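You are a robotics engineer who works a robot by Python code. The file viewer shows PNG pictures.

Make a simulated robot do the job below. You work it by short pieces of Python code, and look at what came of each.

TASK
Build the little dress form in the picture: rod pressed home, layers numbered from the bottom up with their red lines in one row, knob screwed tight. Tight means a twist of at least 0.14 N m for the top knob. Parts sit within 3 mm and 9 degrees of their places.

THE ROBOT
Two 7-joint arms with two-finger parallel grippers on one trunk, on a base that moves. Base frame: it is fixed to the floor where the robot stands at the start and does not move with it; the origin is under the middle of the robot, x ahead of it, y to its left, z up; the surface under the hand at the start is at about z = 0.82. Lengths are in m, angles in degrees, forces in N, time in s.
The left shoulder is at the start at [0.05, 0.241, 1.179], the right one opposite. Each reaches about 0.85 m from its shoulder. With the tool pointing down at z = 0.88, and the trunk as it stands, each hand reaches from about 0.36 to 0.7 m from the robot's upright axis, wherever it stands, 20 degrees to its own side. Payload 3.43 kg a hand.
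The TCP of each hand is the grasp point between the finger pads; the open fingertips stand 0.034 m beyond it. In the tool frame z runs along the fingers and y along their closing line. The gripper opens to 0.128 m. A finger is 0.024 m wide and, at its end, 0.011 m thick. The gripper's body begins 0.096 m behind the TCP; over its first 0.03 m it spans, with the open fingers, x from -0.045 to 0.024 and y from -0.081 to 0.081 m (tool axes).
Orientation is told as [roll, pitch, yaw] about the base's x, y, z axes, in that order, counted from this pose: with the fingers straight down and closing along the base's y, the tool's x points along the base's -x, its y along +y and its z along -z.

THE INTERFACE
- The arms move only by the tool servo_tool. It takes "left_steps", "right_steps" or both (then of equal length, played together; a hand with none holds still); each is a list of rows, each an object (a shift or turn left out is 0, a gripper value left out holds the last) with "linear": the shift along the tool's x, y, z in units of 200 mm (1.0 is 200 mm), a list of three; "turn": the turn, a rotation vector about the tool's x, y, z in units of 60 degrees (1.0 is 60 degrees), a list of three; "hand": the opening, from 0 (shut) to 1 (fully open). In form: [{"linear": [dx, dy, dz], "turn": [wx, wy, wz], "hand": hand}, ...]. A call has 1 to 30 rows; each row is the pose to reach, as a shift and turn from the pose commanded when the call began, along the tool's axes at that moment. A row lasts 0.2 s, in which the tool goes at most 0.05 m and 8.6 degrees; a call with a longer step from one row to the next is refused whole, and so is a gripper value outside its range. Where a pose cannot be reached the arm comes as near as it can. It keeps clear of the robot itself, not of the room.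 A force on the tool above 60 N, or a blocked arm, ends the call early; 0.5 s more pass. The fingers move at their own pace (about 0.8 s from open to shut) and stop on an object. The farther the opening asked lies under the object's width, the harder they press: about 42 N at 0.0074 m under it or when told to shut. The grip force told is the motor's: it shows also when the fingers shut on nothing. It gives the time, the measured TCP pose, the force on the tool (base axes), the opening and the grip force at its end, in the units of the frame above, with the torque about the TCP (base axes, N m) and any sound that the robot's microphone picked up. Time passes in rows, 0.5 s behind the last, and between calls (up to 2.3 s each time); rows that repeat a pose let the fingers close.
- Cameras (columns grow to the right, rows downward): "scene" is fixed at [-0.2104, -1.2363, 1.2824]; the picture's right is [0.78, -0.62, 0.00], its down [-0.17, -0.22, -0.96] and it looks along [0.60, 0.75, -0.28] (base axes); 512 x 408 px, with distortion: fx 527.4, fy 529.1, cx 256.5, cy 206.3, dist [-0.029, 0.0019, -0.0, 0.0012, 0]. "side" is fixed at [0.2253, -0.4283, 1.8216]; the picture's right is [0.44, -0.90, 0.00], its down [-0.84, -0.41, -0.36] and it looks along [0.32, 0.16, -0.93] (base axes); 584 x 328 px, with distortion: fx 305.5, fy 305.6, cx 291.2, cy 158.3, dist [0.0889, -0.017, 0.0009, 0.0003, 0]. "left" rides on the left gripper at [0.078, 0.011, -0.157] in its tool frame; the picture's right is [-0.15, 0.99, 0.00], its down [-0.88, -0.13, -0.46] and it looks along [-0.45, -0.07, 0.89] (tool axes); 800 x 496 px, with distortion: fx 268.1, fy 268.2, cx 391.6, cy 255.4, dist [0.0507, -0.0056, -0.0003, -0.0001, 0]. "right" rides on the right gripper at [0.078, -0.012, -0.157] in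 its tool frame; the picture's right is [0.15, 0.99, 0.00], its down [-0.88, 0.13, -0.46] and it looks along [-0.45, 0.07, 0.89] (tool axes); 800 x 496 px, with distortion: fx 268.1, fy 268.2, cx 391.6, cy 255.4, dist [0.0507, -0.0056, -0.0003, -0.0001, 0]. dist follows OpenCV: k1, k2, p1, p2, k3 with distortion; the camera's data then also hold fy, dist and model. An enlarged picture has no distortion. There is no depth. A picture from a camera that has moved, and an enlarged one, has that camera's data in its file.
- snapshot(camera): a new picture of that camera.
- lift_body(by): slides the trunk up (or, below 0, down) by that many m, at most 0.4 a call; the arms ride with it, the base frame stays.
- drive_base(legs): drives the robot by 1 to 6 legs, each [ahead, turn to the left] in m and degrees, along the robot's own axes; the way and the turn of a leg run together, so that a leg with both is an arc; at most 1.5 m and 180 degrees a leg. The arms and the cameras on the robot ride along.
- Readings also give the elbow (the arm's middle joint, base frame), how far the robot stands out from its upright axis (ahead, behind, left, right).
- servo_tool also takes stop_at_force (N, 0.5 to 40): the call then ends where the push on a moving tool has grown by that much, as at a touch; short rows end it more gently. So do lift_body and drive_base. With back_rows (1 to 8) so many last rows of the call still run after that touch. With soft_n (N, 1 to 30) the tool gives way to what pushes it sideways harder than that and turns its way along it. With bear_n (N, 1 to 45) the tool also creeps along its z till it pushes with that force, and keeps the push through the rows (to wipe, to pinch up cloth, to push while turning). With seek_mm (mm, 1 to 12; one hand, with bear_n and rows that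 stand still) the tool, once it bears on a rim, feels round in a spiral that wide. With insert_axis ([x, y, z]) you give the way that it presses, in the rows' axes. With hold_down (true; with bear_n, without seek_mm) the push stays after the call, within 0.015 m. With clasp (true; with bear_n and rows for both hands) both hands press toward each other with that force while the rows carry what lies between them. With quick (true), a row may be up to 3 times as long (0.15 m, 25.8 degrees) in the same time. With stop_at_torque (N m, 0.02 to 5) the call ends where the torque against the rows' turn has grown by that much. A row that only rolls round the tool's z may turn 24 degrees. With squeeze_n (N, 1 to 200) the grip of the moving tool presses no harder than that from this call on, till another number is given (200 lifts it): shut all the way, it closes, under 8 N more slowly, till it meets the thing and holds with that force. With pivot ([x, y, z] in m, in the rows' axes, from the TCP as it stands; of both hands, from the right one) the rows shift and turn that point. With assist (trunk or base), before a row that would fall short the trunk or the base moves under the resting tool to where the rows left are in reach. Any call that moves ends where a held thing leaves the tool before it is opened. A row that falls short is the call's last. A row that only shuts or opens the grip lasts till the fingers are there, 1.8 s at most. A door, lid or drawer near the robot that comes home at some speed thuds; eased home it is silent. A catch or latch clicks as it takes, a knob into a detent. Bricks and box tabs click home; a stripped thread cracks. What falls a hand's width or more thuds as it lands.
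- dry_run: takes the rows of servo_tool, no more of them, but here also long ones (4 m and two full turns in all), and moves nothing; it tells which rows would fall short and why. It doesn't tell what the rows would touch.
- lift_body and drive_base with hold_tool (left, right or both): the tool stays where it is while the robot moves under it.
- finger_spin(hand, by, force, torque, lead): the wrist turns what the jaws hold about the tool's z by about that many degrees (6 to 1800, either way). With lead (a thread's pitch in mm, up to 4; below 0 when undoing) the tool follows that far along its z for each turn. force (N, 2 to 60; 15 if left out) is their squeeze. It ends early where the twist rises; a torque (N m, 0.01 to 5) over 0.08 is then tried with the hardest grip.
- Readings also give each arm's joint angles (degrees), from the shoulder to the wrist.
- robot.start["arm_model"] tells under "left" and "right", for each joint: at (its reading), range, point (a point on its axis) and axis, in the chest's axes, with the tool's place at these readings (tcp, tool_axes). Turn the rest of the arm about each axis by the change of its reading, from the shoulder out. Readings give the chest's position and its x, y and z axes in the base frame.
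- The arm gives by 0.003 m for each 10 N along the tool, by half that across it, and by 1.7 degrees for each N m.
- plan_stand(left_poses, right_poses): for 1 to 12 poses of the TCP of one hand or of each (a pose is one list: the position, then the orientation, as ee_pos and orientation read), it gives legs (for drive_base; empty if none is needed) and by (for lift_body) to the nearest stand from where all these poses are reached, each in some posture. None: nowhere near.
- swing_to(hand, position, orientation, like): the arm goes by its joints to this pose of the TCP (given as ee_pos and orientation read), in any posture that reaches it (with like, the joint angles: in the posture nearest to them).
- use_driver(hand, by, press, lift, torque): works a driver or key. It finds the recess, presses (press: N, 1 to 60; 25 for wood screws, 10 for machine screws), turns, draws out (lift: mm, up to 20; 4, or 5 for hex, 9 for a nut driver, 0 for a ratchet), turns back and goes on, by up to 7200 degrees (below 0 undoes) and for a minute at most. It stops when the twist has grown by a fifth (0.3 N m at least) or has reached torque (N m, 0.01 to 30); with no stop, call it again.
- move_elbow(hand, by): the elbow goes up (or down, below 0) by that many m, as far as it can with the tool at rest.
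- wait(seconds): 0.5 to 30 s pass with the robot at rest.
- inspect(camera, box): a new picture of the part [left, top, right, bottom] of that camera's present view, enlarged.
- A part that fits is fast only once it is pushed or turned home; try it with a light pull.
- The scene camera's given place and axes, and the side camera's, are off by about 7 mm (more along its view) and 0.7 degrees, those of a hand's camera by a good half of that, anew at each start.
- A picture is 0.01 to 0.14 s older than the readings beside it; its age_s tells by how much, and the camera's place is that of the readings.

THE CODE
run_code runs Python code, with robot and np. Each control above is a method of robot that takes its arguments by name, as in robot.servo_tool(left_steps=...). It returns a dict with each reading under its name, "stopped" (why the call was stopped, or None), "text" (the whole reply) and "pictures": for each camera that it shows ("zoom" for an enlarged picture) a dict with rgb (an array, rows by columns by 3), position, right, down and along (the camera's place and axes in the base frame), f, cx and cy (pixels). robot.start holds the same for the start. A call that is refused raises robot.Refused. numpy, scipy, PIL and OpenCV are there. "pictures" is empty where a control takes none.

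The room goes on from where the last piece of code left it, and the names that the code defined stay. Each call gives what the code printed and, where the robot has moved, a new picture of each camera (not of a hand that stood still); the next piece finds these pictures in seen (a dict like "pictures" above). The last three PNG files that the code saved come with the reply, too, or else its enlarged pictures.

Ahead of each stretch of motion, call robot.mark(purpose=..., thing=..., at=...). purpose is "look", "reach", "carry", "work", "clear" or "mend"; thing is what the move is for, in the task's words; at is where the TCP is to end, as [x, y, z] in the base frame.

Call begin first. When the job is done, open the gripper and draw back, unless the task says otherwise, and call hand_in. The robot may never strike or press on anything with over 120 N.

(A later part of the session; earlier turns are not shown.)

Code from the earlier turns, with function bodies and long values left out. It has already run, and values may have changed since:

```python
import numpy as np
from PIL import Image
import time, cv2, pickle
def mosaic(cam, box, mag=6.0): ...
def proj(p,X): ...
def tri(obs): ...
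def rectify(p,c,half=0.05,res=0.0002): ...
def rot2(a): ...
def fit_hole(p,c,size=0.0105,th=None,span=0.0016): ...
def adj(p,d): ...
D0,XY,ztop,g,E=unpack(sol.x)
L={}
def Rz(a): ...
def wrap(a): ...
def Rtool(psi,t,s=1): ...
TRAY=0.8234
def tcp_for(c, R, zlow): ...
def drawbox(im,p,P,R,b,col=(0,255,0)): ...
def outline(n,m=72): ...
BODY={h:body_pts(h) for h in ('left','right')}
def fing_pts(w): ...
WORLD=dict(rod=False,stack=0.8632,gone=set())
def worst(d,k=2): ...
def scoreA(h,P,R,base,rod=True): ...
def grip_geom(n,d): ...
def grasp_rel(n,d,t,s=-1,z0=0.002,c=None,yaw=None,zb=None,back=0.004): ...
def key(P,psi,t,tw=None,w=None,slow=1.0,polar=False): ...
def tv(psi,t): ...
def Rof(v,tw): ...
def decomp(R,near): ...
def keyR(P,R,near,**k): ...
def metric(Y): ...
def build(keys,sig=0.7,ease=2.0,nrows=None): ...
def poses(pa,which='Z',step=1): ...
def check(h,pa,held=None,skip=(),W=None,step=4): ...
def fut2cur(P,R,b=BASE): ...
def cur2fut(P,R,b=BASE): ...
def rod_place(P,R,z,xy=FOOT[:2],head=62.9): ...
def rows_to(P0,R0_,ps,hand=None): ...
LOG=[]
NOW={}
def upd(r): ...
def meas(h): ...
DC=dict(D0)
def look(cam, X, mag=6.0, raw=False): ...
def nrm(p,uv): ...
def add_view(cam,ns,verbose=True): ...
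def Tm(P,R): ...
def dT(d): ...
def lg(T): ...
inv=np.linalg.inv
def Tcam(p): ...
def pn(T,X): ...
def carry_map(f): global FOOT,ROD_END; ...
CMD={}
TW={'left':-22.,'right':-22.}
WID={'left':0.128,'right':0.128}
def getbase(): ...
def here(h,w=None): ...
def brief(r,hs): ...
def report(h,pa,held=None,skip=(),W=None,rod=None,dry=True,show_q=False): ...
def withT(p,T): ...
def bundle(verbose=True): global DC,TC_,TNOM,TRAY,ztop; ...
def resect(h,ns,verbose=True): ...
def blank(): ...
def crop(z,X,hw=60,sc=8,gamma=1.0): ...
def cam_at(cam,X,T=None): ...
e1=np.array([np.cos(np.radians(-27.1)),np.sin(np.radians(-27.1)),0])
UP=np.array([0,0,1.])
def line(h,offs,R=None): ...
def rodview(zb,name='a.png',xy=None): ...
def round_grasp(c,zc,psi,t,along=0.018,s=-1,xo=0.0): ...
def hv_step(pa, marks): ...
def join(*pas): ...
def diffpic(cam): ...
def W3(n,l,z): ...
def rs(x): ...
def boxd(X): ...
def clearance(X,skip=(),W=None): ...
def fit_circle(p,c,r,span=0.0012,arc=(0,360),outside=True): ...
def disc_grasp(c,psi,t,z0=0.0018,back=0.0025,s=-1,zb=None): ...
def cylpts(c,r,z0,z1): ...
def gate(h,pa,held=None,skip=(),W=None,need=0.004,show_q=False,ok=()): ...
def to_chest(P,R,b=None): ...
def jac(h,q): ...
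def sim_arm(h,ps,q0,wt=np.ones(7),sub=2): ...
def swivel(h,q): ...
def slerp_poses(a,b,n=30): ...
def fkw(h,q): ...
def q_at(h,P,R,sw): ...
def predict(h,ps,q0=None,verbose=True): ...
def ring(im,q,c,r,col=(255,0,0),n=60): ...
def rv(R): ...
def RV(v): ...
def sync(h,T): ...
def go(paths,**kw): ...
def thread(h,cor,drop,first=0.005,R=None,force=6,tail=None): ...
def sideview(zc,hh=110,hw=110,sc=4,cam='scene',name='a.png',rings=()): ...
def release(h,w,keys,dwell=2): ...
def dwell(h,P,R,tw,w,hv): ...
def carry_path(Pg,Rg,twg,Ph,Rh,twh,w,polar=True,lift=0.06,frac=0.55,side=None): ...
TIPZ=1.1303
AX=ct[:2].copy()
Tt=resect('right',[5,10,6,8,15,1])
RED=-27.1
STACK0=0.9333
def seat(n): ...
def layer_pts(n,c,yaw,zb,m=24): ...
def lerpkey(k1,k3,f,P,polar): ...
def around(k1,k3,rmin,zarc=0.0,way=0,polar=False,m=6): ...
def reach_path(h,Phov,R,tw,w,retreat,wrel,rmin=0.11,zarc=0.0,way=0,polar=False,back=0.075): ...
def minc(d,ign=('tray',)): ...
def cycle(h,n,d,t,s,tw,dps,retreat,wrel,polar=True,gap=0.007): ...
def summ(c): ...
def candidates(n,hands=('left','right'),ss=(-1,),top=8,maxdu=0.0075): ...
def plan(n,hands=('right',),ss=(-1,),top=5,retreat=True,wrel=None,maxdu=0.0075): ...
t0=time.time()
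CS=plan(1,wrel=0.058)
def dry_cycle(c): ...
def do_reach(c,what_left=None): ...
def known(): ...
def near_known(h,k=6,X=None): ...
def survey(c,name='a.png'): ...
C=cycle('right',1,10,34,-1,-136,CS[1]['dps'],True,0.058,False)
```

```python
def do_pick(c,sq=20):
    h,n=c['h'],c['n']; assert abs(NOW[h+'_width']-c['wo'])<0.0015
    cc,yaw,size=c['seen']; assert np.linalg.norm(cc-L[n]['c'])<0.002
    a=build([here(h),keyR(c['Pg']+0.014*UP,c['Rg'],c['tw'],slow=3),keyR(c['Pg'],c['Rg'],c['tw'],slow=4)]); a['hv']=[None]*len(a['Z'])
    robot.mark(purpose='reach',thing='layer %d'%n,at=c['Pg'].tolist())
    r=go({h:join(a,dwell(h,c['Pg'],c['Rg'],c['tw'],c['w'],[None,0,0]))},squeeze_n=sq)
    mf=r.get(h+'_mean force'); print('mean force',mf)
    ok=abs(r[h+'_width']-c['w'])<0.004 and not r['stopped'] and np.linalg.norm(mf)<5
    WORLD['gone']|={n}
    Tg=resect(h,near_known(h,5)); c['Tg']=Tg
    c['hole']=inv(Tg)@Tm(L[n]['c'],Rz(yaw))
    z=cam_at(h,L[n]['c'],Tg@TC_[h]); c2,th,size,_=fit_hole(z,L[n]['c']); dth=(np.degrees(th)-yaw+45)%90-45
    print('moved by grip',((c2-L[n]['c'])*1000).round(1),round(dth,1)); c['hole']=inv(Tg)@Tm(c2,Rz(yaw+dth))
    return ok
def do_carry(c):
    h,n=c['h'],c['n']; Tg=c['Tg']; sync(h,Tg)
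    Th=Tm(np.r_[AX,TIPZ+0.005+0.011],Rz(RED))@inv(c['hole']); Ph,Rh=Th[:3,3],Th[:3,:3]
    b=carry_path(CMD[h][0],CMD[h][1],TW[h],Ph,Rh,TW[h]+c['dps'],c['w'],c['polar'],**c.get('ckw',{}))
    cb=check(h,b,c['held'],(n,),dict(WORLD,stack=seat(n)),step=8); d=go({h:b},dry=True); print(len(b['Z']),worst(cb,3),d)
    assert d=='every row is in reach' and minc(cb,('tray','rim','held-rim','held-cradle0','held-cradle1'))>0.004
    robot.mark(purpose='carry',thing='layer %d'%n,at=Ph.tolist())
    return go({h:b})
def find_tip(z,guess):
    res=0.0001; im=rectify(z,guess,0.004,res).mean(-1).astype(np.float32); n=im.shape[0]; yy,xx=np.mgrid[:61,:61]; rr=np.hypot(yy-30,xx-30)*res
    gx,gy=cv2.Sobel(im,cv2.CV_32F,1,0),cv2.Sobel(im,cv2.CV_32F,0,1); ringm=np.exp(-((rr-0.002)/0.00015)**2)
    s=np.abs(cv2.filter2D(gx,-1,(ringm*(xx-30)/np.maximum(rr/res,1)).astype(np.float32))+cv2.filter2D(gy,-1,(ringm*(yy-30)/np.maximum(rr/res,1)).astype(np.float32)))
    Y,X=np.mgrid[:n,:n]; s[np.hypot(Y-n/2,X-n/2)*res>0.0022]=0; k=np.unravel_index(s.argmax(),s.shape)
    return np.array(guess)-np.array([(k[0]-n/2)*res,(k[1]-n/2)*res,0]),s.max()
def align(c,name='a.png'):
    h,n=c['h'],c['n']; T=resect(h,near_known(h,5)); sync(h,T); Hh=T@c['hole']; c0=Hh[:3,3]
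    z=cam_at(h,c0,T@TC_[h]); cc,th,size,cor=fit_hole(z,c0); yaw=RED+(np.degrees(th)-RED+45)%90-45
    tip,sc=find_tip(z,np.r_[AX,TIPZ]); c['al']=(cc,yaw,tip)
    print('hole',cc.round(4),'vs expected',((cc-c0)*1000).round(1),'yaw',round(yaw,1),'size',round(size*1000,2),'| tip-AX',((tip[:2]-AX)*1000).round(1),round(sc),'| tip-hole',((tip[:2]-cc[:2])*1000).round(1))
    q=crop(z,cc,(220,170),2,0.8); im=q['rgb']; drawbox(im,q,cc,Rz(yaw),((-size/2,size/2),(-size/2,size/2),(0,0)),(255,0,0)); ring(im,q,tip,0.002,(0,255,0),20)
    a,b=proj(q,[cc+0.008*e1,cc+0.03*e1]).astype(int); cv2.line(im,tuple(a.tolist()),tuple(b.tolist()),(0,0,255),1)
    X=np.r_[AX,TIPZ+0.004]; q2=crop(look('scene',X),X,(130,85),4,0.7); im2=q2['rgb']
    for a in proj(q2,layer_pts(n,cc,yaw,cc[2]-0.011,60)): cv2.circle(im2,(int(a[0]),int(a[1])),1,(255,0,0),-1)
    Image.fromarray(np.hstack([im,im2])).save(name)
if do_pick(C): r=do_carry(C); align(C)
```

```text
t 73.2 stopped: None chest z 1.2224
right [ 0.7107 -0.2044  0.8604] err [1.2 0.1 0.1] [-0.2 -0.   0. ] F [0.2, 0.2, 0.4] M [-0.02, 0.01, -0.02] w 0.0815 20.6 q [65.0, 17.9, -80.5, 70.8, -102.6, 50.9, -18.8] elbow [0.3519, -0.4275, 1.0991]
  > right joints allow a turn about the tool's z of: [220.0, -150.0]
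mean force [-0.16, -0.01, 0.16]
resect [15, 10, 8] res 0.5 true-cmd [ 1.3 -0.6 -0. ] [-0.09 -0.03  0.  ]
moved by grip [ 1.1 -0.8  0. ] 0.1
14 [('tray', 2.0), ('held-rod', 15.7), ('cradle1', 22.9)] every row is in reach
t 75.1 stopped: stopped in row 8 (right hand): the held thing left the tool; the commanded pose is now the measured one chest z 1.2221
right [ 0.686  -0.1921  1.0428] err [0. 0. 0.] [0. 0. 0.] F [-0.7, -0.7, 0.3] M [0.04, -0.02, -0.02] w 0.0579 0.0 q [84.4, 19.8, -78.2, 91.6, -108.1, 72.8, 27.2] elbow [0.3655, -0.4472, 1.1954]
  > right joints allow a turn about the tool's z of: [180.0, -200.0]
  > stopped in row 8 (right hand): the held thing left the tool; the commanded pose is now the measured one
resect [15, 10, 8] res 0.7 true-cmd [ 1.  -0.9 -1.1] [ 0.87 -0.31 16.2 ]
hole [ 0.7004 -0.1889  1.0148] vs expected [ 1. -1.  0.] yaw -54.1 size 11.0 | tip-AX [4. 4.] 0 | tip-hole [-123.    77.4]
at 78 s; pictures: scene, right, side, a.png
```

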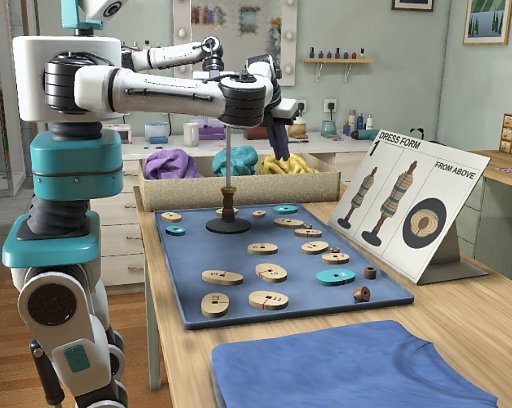

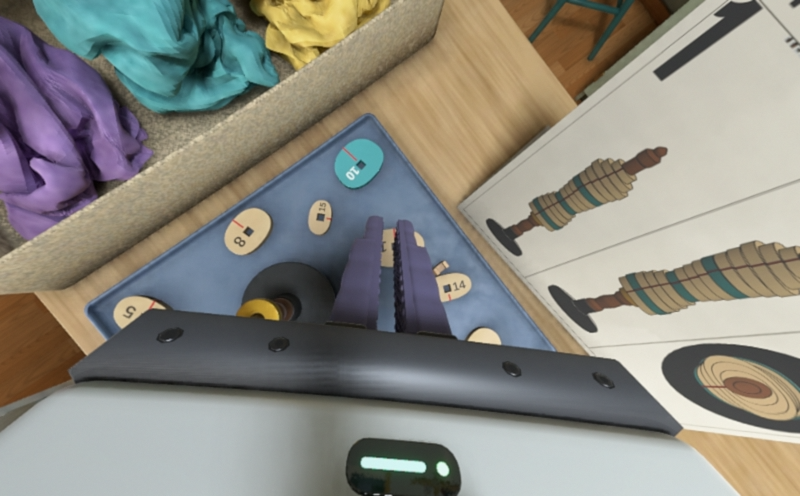

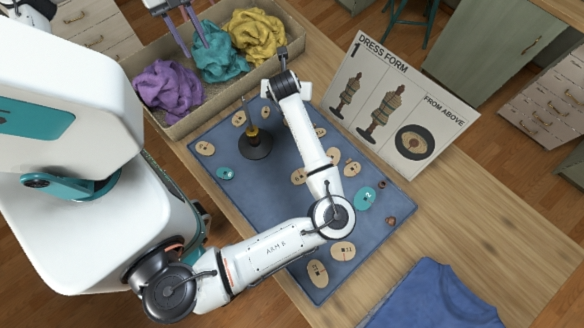

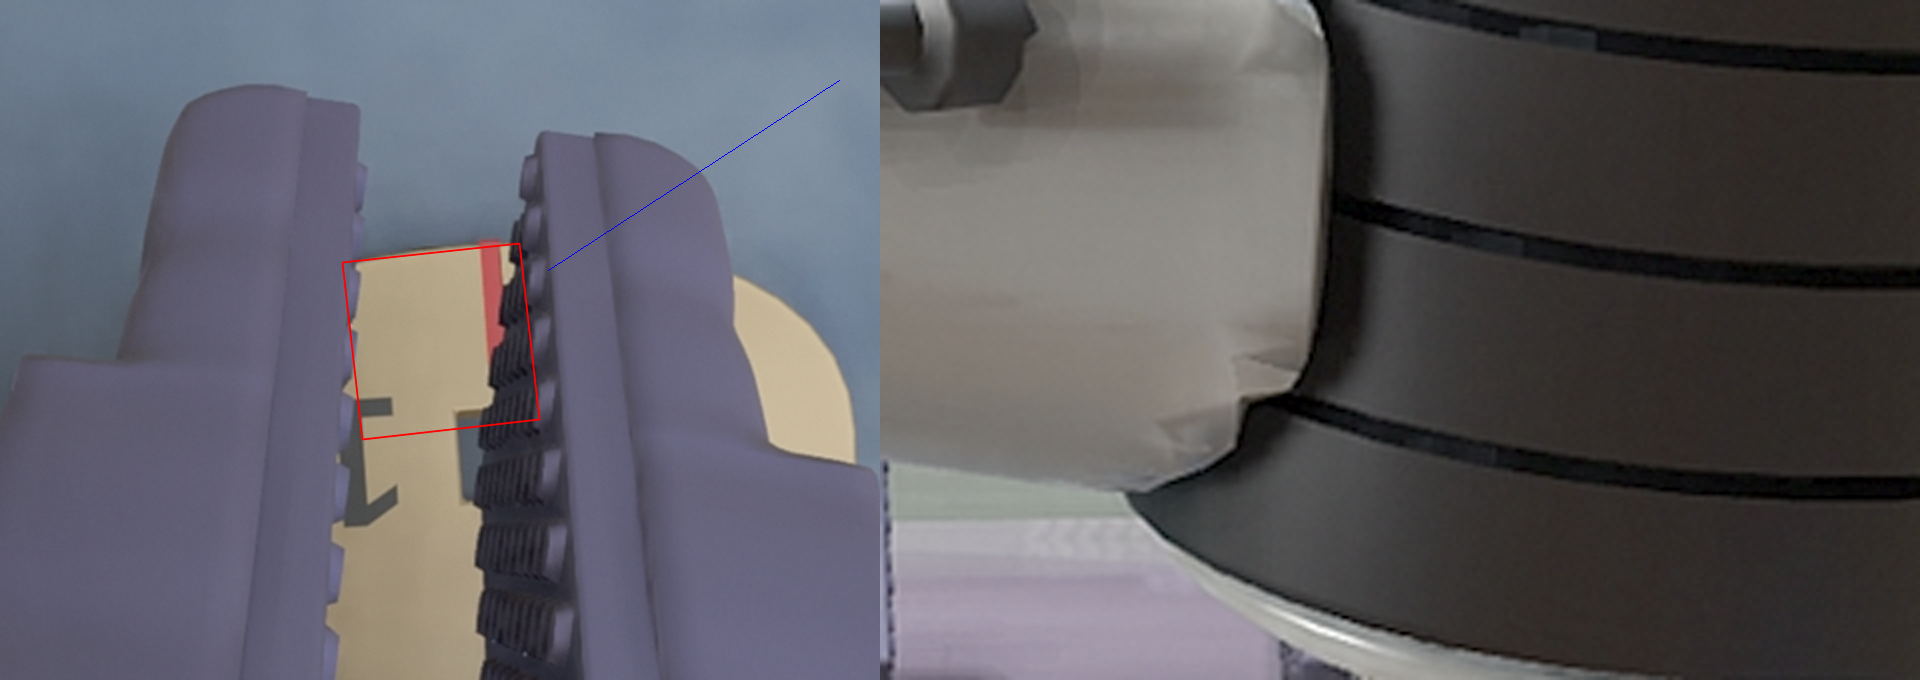

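```python
T=resect('right',[10,15,8,14]); CMD['right']=(T[:3,3].copy(),T[:3,:3].copy()); TW['right']=decomp(T[:3,:3],-150)[2]; WID['right']=0.0
WORLD['gone']-={1}
for n in (14,15,10,4,9):
    z=look('scene',L[n]['c']); cc,th,size,_=fit_hole(z,L[n]['c']); print(n,((cc-L[n]['c'])*1000).round(1),round((np.degrees(th)-L[n]['yaw']+45)%90-45,1))
zs=adj(mosaic('scene',[255,205,330,240]),DC['scene']); zl=cam_at('left',L[1]['c'])
pr=withT(mosaic('right',[350,205,480,310]),T@TC_['right'])
ims=[rectify(z,L[1]['c'],0.07,0.00025).astype(np.uint8) for z in (zs,zl,pr)]
Image.fromarray(np.hstack(ims)).save('a.png'); Image.fromarray(zs['rgb']).resize((zs['rgb'].shape[1]*3,zs['rgb'].shape[0]*3),Image.LANCZOS).save('b.png')
print(LOG[-1]['text'])
```

```text
resect [10, 15, 8, 14] res 0.6 true-cmd [ 0.   0.  -0.2] [ 0.89 -0.31 16.19]
14 [-0.2 -0.1  0. ] -1.2
15 [0.  0.2 0. ] -1.7
10 [-0.2 -0.5  0. ] 1.5
4 [-0.1 -0.   0. ] 0.1
9 [-0.1  0.   0. ] 0.2
time: 75.1
left_ee_pos: [0.6925, 0.1254, 1.0908]
left_orientation: [-0.1, -32.1, -120.1]
left_ft_force: [0.0, -0.3, 0.2]
left_moment: [0.01, -0.01, -0.01]
left_width: 0.0504
left_gripper_force: 0.1
left_joint angles: [97.9, 71.9, -87.5, 91.2, -55.9, 92.3, 105.4]
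left_elbow: [0.5242, 0.416, 1.238]
right_ee_pos: [0.686, -0.1921, 1.0428]
right_orientation: [-0.5, 30.0, -158.0]
right_ft_force: [-0.7, -0.7, 0.3]
right_moment: [0.04, -0.02, -0.02]
right_width: 0.0579
right_gripper_force: 0.0
right_joint angles: [84.4, 19.8, -78.2, 91.6, -108.1, 72.8, 27.2]
right_elbow: [0.3655, -0.4472, 1.1954]
right joints allow a turn about the tool's z of: [180.0, -200.0]
trunk travel left (down, up): [-0.393, 0.008]
robot x, y, heading: [0.1722, -0.013, -22.4]
stands out: [0.594, 0.28, 0.586, 0.391]
chest position: [0.1701, -0.0113, 1.2221]
chest axes: [[0.9249, -0.3803, 0.0], [0.3803, 0.9249, 0.0002], [0.0, -0.0002, 1.0]]
stopped in row 8 (right hand): the held thing left the tool; the commanded pose is now the measured one
at 78 s; pictures: a.png, b.png
```

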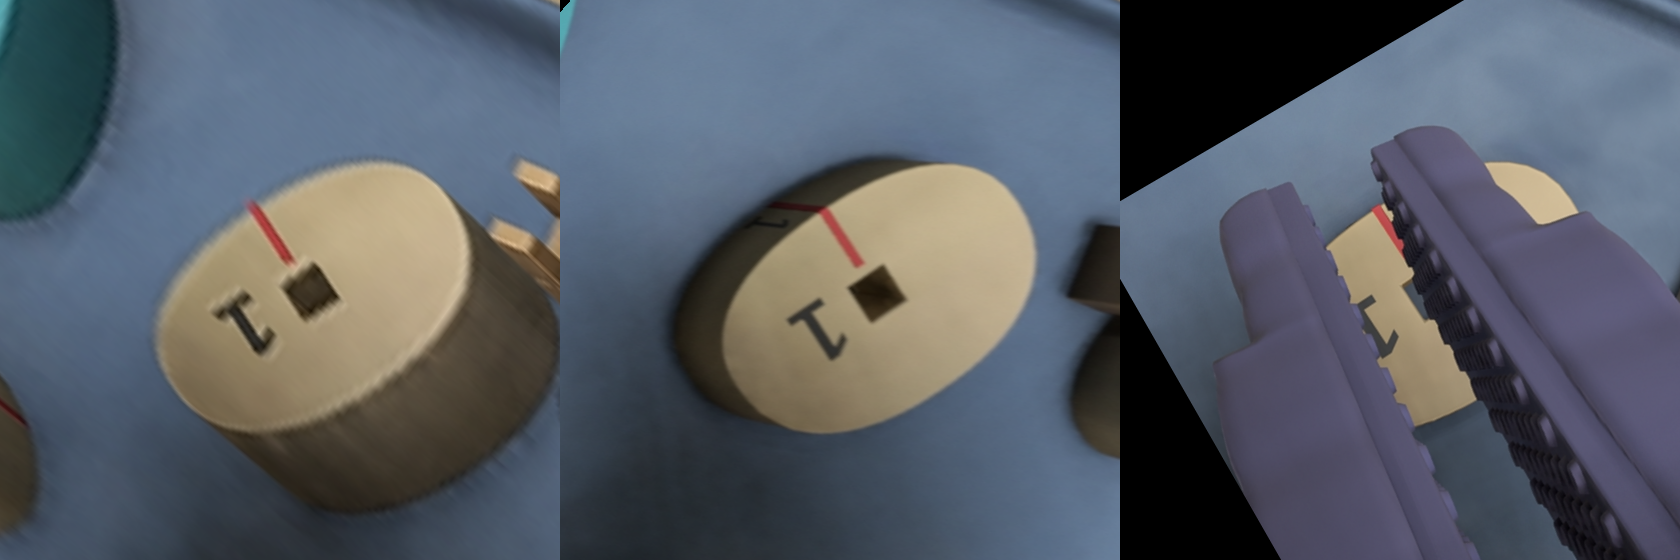

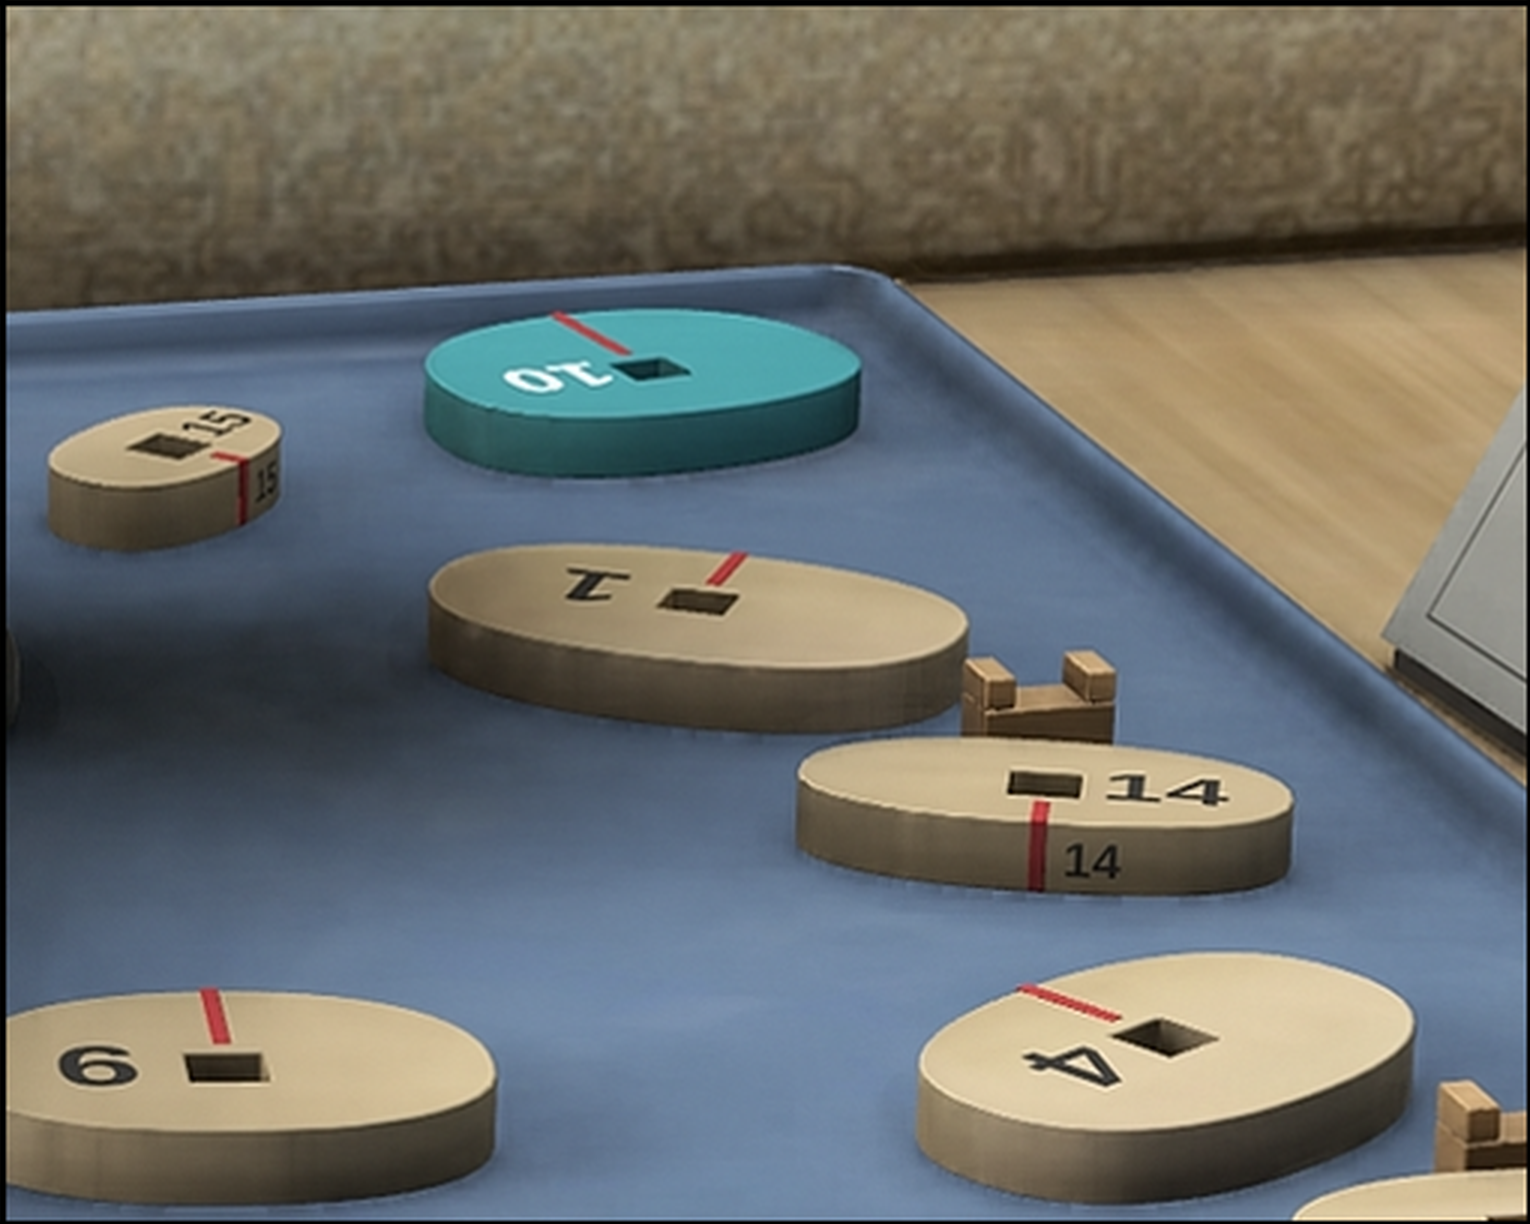

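```python
g=L[1]['c']+[-0.003,-0.008,0]; o=[]
for z in (zs,zl):
    cc,th,size,_=fit_hole(z,g); o.append((z,proj(z,cc))); print(cc.round(4),np.degrees(th)%90,size)
X=tri(o); print(X); L1old=dict(L[1]); L[1]=dict(c=np.r_[X[:2],ztop],yaw=np.degrees(th)%90,head=0)
_gr=grasp_rel
def grasp_rel(n,d,t,s=-1,z0=0.0014,**k): return _gr(n,d,t,s,z0=z0,back=0.0025 if d%180==0 else 0.005,**k)
dps=float(wrap(RED-L[1]['yaw']))
for t in (20,24,28,32,35):
    c=cycle('right',1,0,t,-1,-146,dps,False,0.05,False); print(summ(c),dry_cycle(c))
blank()
```

```text
[ 0.718  -0.2009  0.8344] 32.49359495338991 0.010713186676133286
[ 0.7174 -0.2028  0.8344] 33.25746985086013 0.010608554608574353
[ 0.71733338 -0.20192242  0.83486213]
right d0 t20 s-1 tw-147 dps-60 pol0 rows 6+14 | reach m33 j2 clr 26 rod 0.147| fing 17.9 | carry m6 j6 rod 0.105 [('held-rod', 15.7), ('cradle1', 17.9)]| down [('rod', 7.2)] sw 89 q [87, 3, -92, 102, -113, 93, 104] every row is in reach
right d0 t24 s-1 tw-147 dps-60 pol0 rows 6+14 | reach m36 j2 clr 26 rod 0.148| fing 16.1 | carry m5 j6 rod 0.115 [('held-rod', 15.7), ('cradle1', 16.1)]| down [('rod', 13.3)] sw 90 q [87, 2, -94, 105, -117, 95, 108] every row is in reach
right d0 t28 s-1 tw-147 dps-60 pol0 rows 6+14 | reach m40 j2 clr 26 rod 0.151| fing 14.1 | carry m4 j6 rod 0.125 [('cradle1', 14.1), ('held-rod', 15.7)]| down [('rod', 13.4)] sw 90 q [86, 1, -95, 107, -121, 97, 111] every row is in reach
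right d0 t32 s-1 tw-147 dps-60 pol0 rows 6+14 | reach m43 j2 clr 26 rod 0.154| fing 12.2 | carry m2 j6 rod 0.135 [('cradle1', 12.2), ('held-rod', 15.7)]| down [('rod', 14.7)] sw 90 q [85, 0, -96, 109, -126, 99, 113] every row is in reach
right d0 t35 s-1 tw-147 dps-60 pol0 rows 6+14 | reach m43 j2 clr 26 rod 0.155| fing 10.7 | carry m0 j6 rod 0.142 [('cradle1', 10.7), ('held-rod', 15.7)]| down [('rod', 21.1)] sw 89 q [84, -1, -97, 110, -129, 101, 115] every row is in reach
at 78 s; pictures: scene, side
```

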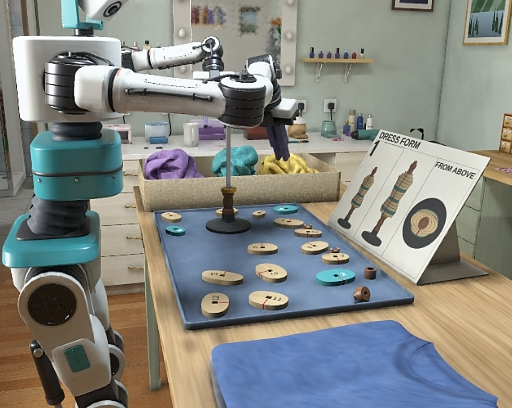

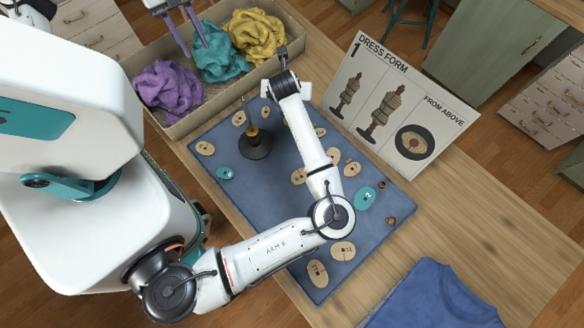

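```python
C=cycle('right',1,0,25,-1,-147,dps,False,0.05,False); print(summ(C))
robot.mark(purpose='mend',thing='layer 1',at=C['Pg'].tolist())
r=go({'right':C['a']},squeeze_n=200); survey(C)
```

```text
right d0 t25 s-1 tw-147 dps-60 pol0 rows 6+14 | reach m37 j2 clr 26 rod 0.149| fing 15.6 | carry m5 j6 rod 0.117 [('cradle1', 15.6), ('held-rod', 15.7)]| down [('rod', 13.3)] sw 90 q [87, 2, -94, 105, -118, 95, 108]
t 79.3 stopped: None chest z 1.2221
right [ 0.7096 -0.2041  0.8923] err [-2.7  1.1  1.6] [0.1 0.  0.2] F [-0.1, -0.5, -0.4] M [-0.03, 0.01, 0.01] w 0.0986 0.0 q [72.3, 14.3, -84.2, 72.4, -107.6, 61.0, 2.2] elbow [0.3705, -0.4217, 1.1319]
  > right joints allow a turn about the tool's z of: [200.0, -170.0]
resect [1, 15, 10, 8] res 8.6 true-cmd [-1.7  0.   0.6] [ 0.02 -0.15  0.04]
layer 1 offset [0.4 0.5 0. ] dyaw 0.01 size 10.76 width 0.0986 wanted 0.098
at 79 s; pictures: scene, right, side, a.png
```

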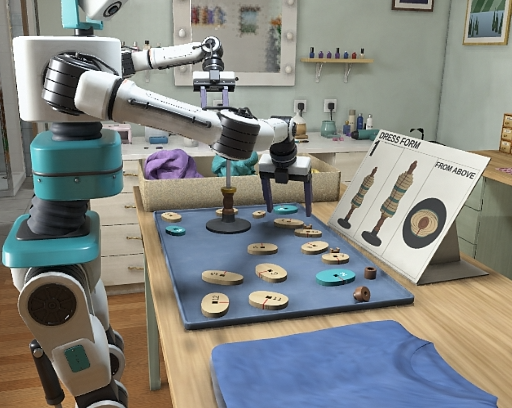

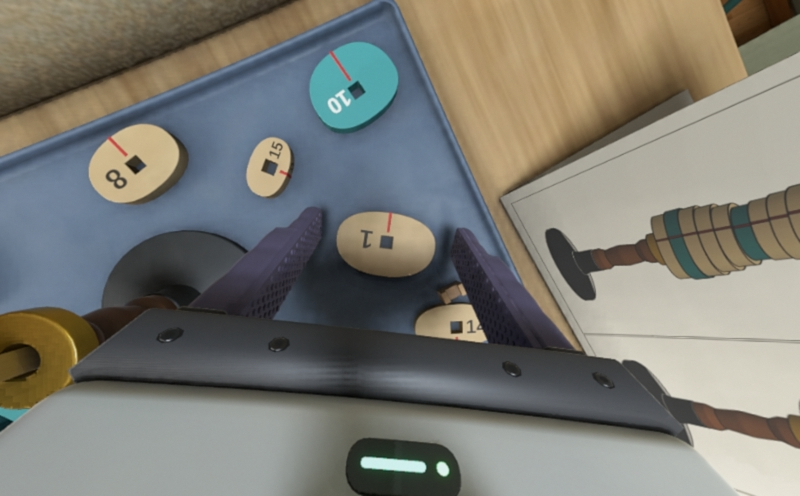

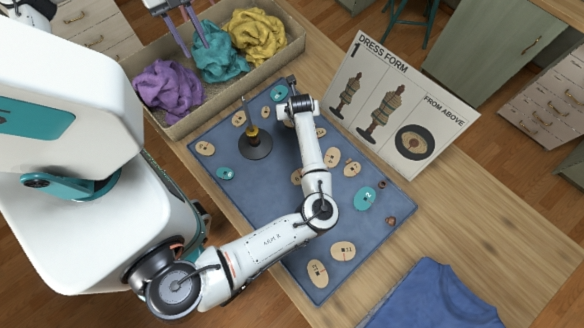

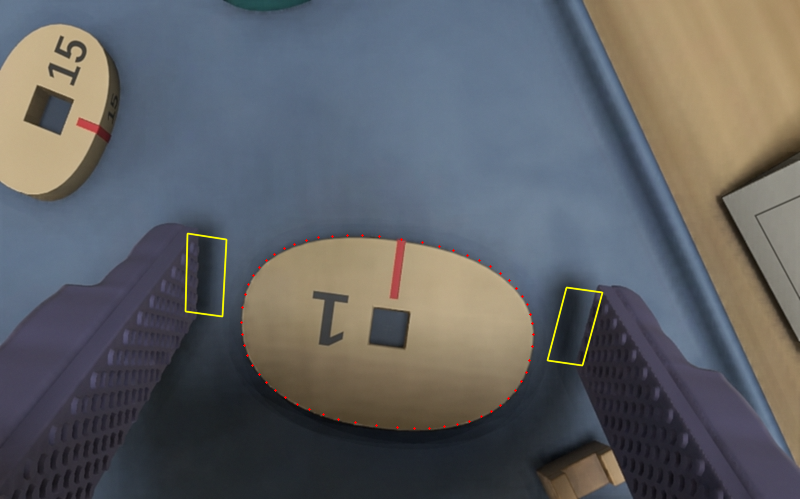

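```python
T=resect('right',[15,10,8,14]); sync('right',T)
z=cam_at('right',L[1]['c'],T@TC_['right']); cc,th,size,_=fit_hole(z,L[1]['c']); L[1]['c']=cc; L[1]['yaw']=np.degrees(th)%90; print(cc,L[1]['yaw'])
C['Pg'],C['Rg'],_=grasp_rel(1,0,25); C['seen']=(cc,L[1]['yaw'],size); C['dps']=float(wrap(RED-L[1]['yaw']))
def grip_pics(c,name='a.png'):
    h,n=c['h'],c['n']; T=c['Tg']; X=L[n]['c']-0.005*UP
    q=crop(look('scene',X),X,(150,75),4,0.6); im=q['rgb']
    for sy in (-1,1): drawbox(im,q,T[:3,3],T[:3,:3],((-0.012,0.012),(sy*NOW[h+'_width']/2,sy*NOW[h+'_width']/2),(0.02,0.034)),(255,255,0))
    p=robot.inspect(camera=h,box=[300,190,480,300])['pictures']['zoom']['rgb']
    Image.fromarray(np.hstack([im,np.pad(p,((0,600-p.shape[0]),(0,0),(0,0)))])).save(name)
print(do_pick(C)); grip_pics(C)
```

```text
resect [15, 10, 8, 14] res 0.9 true-cmd [ 0.3  0.2 -0.4] [ 0.05 -0.06  0.12]
[ 0.71797514 -0.20119523  0.83436891] 33.33922725044696
t 82.4 stopped: None chest z 1.2221
right [ 0.7138 -0.2036  0.8618] err [0.8 0.9 1.1] [0.  0.1 0.1] F [-0.8, -0.2, -0.1] M [-0.02, 0.01, -0.02] w 0.0827 20.4 q [69.7, 12.7, -85.2, 68.6, -108.7, 58.0, 0.5] elbow [0.3722, -0.4076, 1.1176]
  > right joints allow a turn about the tool's z of: [200.0, -170.0]
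mean force [0.02, 0.25, 0.46]
resect [15, 10, 8] res 0.5 true-cmd [ 1.   0.3 -0.4] [-0.04 -0.    0.01]
moved by grip [ 0.2 -0.2  0. ] -0.1
True
at 82 s; pictures: scene, right, side, a.png
```

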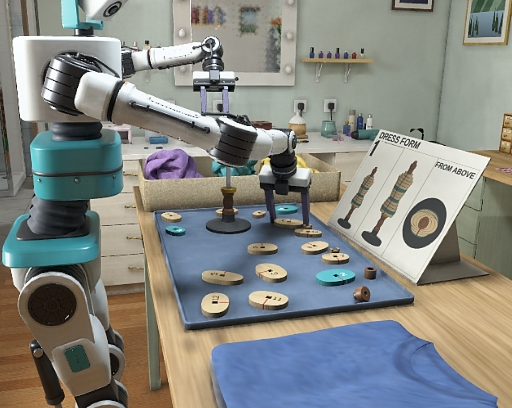

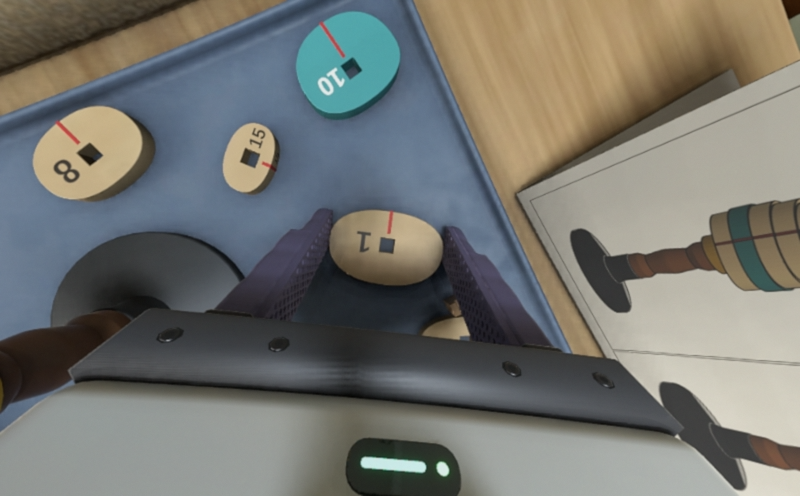

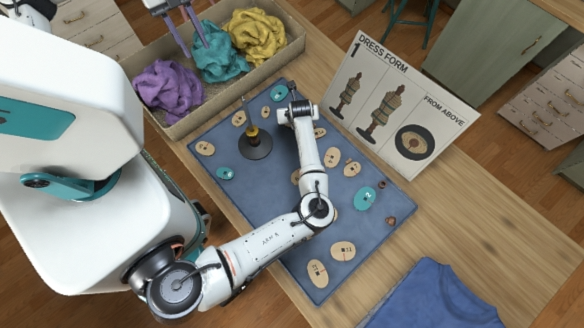

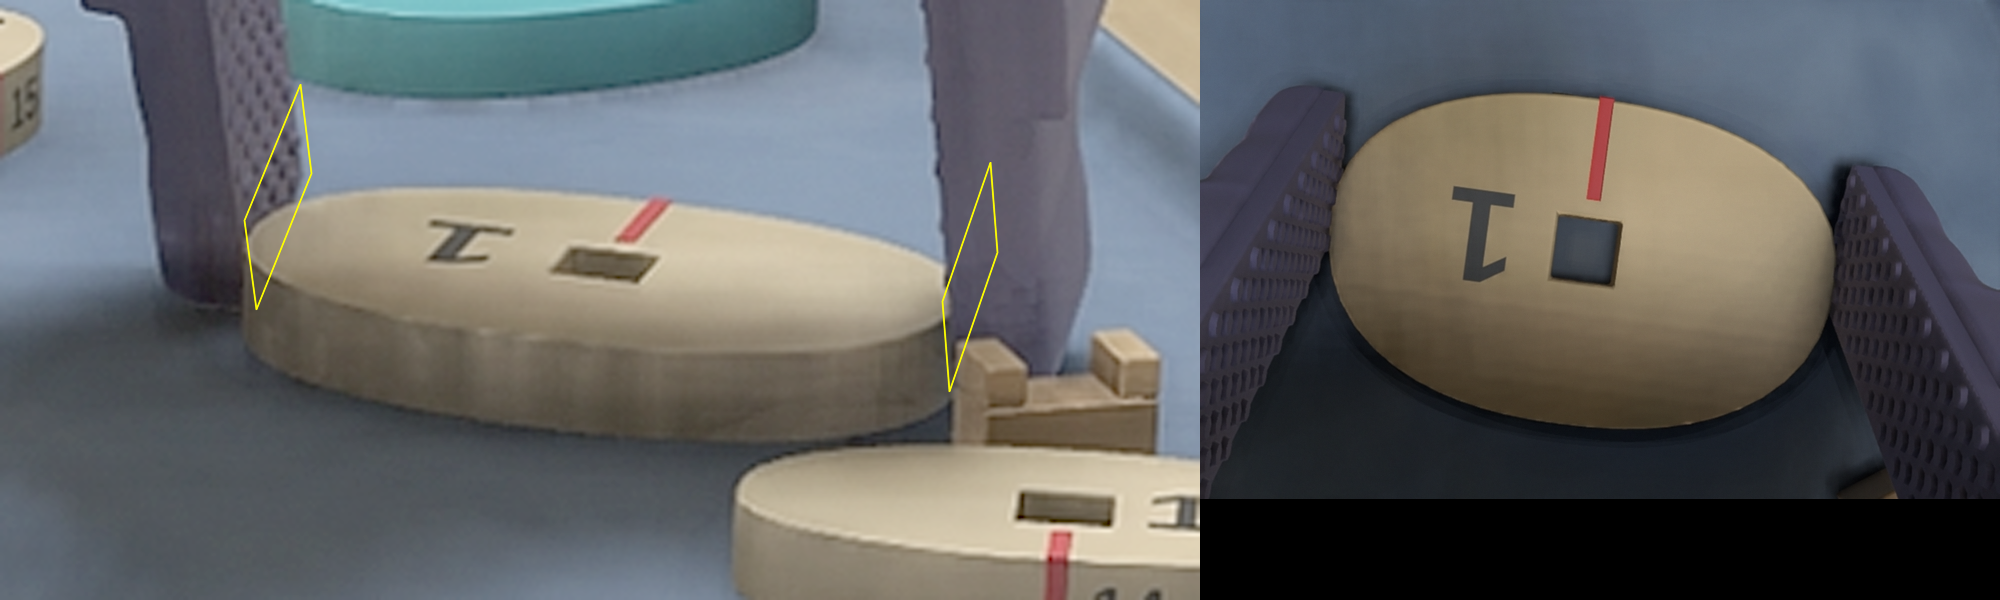

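```python
r=do_carry(C)
if not r['stopped']: align(C)
```

```text
14 [('tray', 1.0), ('held-rod', 15.2), ('cradle1', 16.6)] every row is in reach
t 85.7 stopped: None chest z 1.2217
right [ 0.5694 -0.1131  1.1733] err [0.4 0.1 1.1] [ 0.2  0.  -0.1] F [0.1, 0.5, -0.1] M [0.02, 0.0, 0.02] w 0.0827 20.6 q [114.5, 1.9, -82.3, 97.0, -89.3, 99.7, 99.5] elbow [0.3897, -0.3539, 1.3516]
  > right joints allow a turn about the tool's z of: [70.0, -270.0]
resect [15, 5, 9, 10] res 0.7 true-cmd [-0.  -0.4  0.2] [-0.04 -0.04 -0.12]
hole [ 0.5733 -0.1159  1.1465] vs expected [-0.1  0.   0. ] yaw -27.1 size 10.81 | tip-AX [-0.5 -0.4] 73524 | tip-hole [-0.4 -0. ]
at 86 s; pictures: scene, right, side, a.png
```

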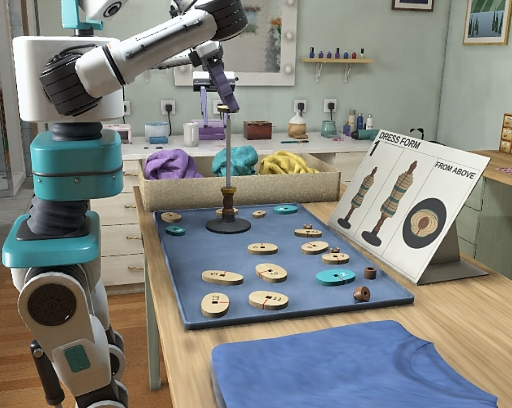

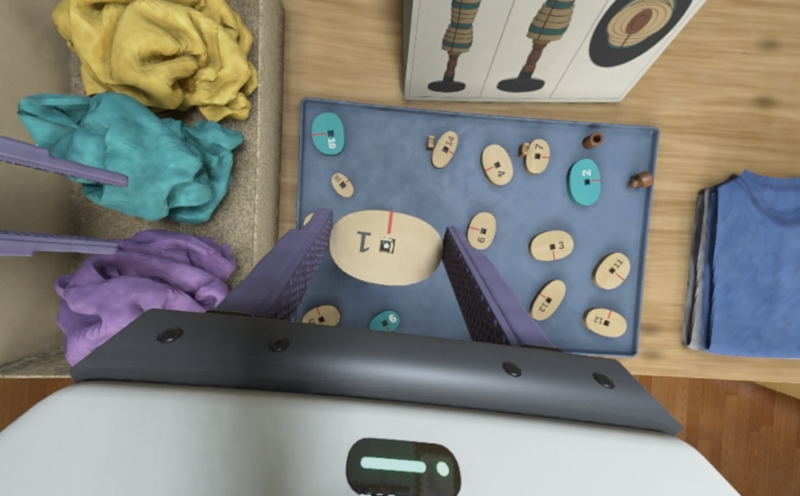

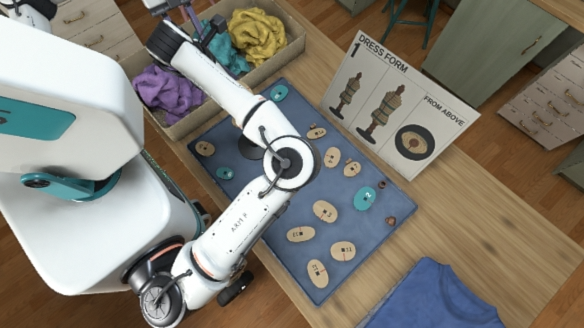

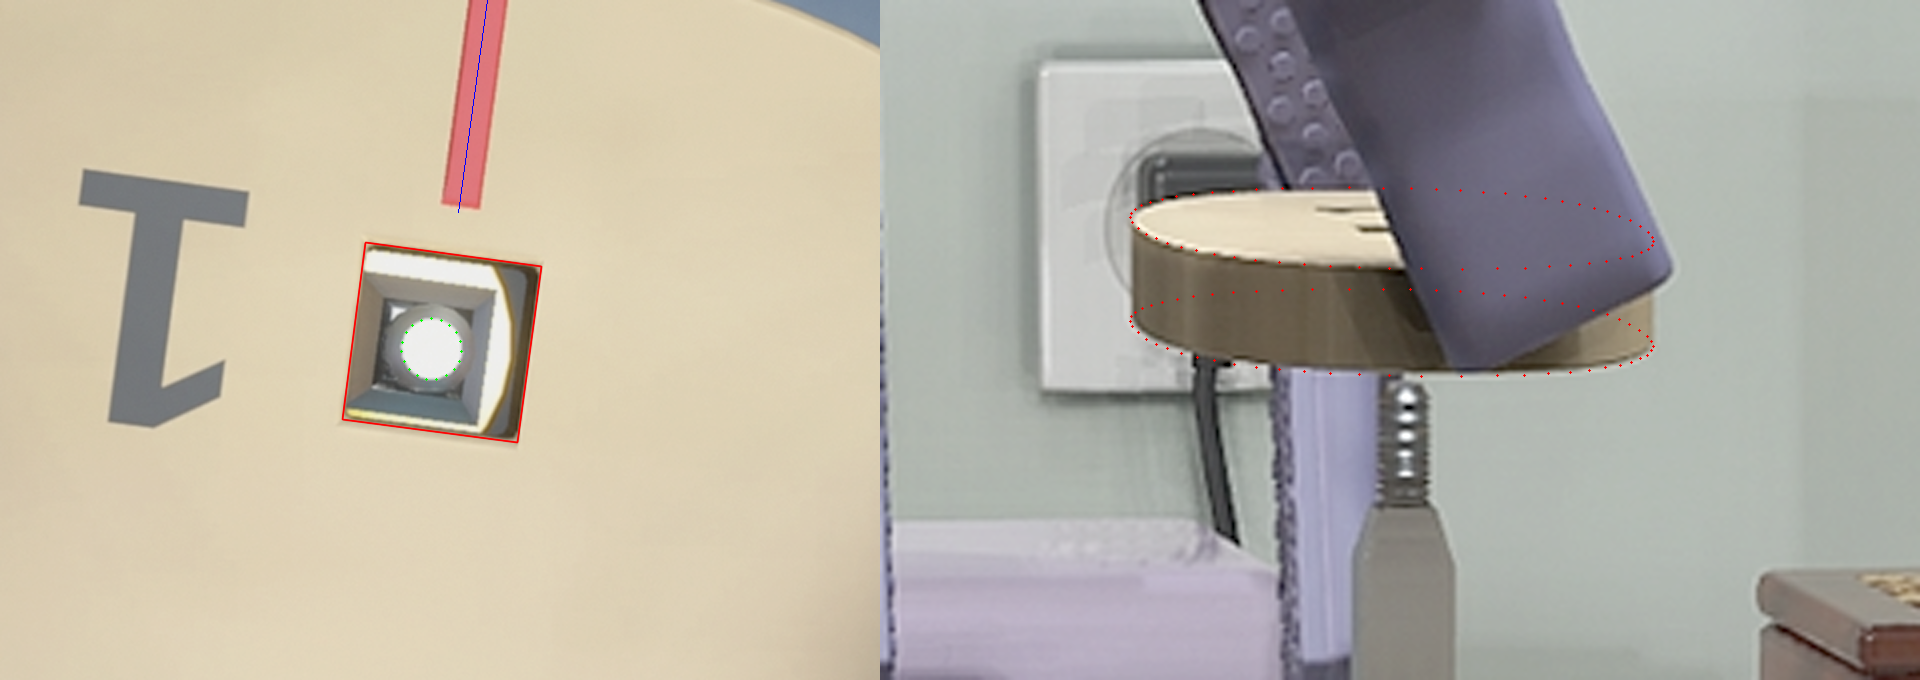

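```python
def do_thread(c,dyaw=True):
    h,n=c['h'],c['n']; cc,yaw,tip=c['al']; cor=np.r_[tip[:2]-cc[:2],0]; drop=(cc[2]-0.011)-seat(n)+0.001
    assert np.linalg.norm(cor)<0.005 and abs(yaw-RED)<4
    P,R=CMD[h]; R2=R
    if dyaw and abs(yaw-RED)>0.7:
        Dz=Rz(RED-yaw); R2=Dz@R; cor=cor+(Dz@(P-cc)-(P-cc))
    qs,o=predict(h,[(P-d*UP,R) for d in np.linspace(0,drop,12)]); assert o['arm_rod']>0.075
    z0=P[2]; robot.mark(purpose='carry',thing='layer %d'%n,at=(P+cor-drop*UP).tolist())
    r=thread(h,cor,drop,R=R2); print('went down',round(z0-NOW[h+'_ee_pos'][2],4),'of',round(drop,4))
    return r
def seated(c,name='a.png'):
    h,n=c['h'],c['n']; X=np.r_[AX,seat(n)]; q=crop(look('scene',X),X,(140,90),5,0.7); im=q['rgb']
    for a in proj(q,layer_pts(n,X,RED,seat(n),60)): cv2.circle(im,(int(a[0]),int(a[1])),1,(255,0,0),-1)
    Image.fromarray(im).save(name)
r=do_thread(C); seated(C)
```

```text
{'margin': 15, 'joint': np.int64(6), 'row': np.int64(0), 'arm_rod': np.float64(0.118), 'elbow_z': np.float64(1.25), 'sw': 103, 'q': [97, 0, -103, 105, -110, 85, 112], 'step': 2}
t 94.6 stopped: None chest z 1.2217
right [ 0.568  -0.1119  0.9702] err [-0.5  1.8  1. ] [-0.1 -0.1 -0.1] F [0.2, 1.1, 1.3] M [0.0, -0.03, -0.01] w 0.0827 20.4 q [96.4, 0.2, -102.1, 105.2, -110.6, 85.6, 112.3] elbow [0.4186, -0.3534, 1.2532]
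  > right joints allow a turn about the tool's z of: [80.0, -290.0]
went down 0.2022 of 0.2032
at 95 s; pictures: scene, right, side, a.png
```

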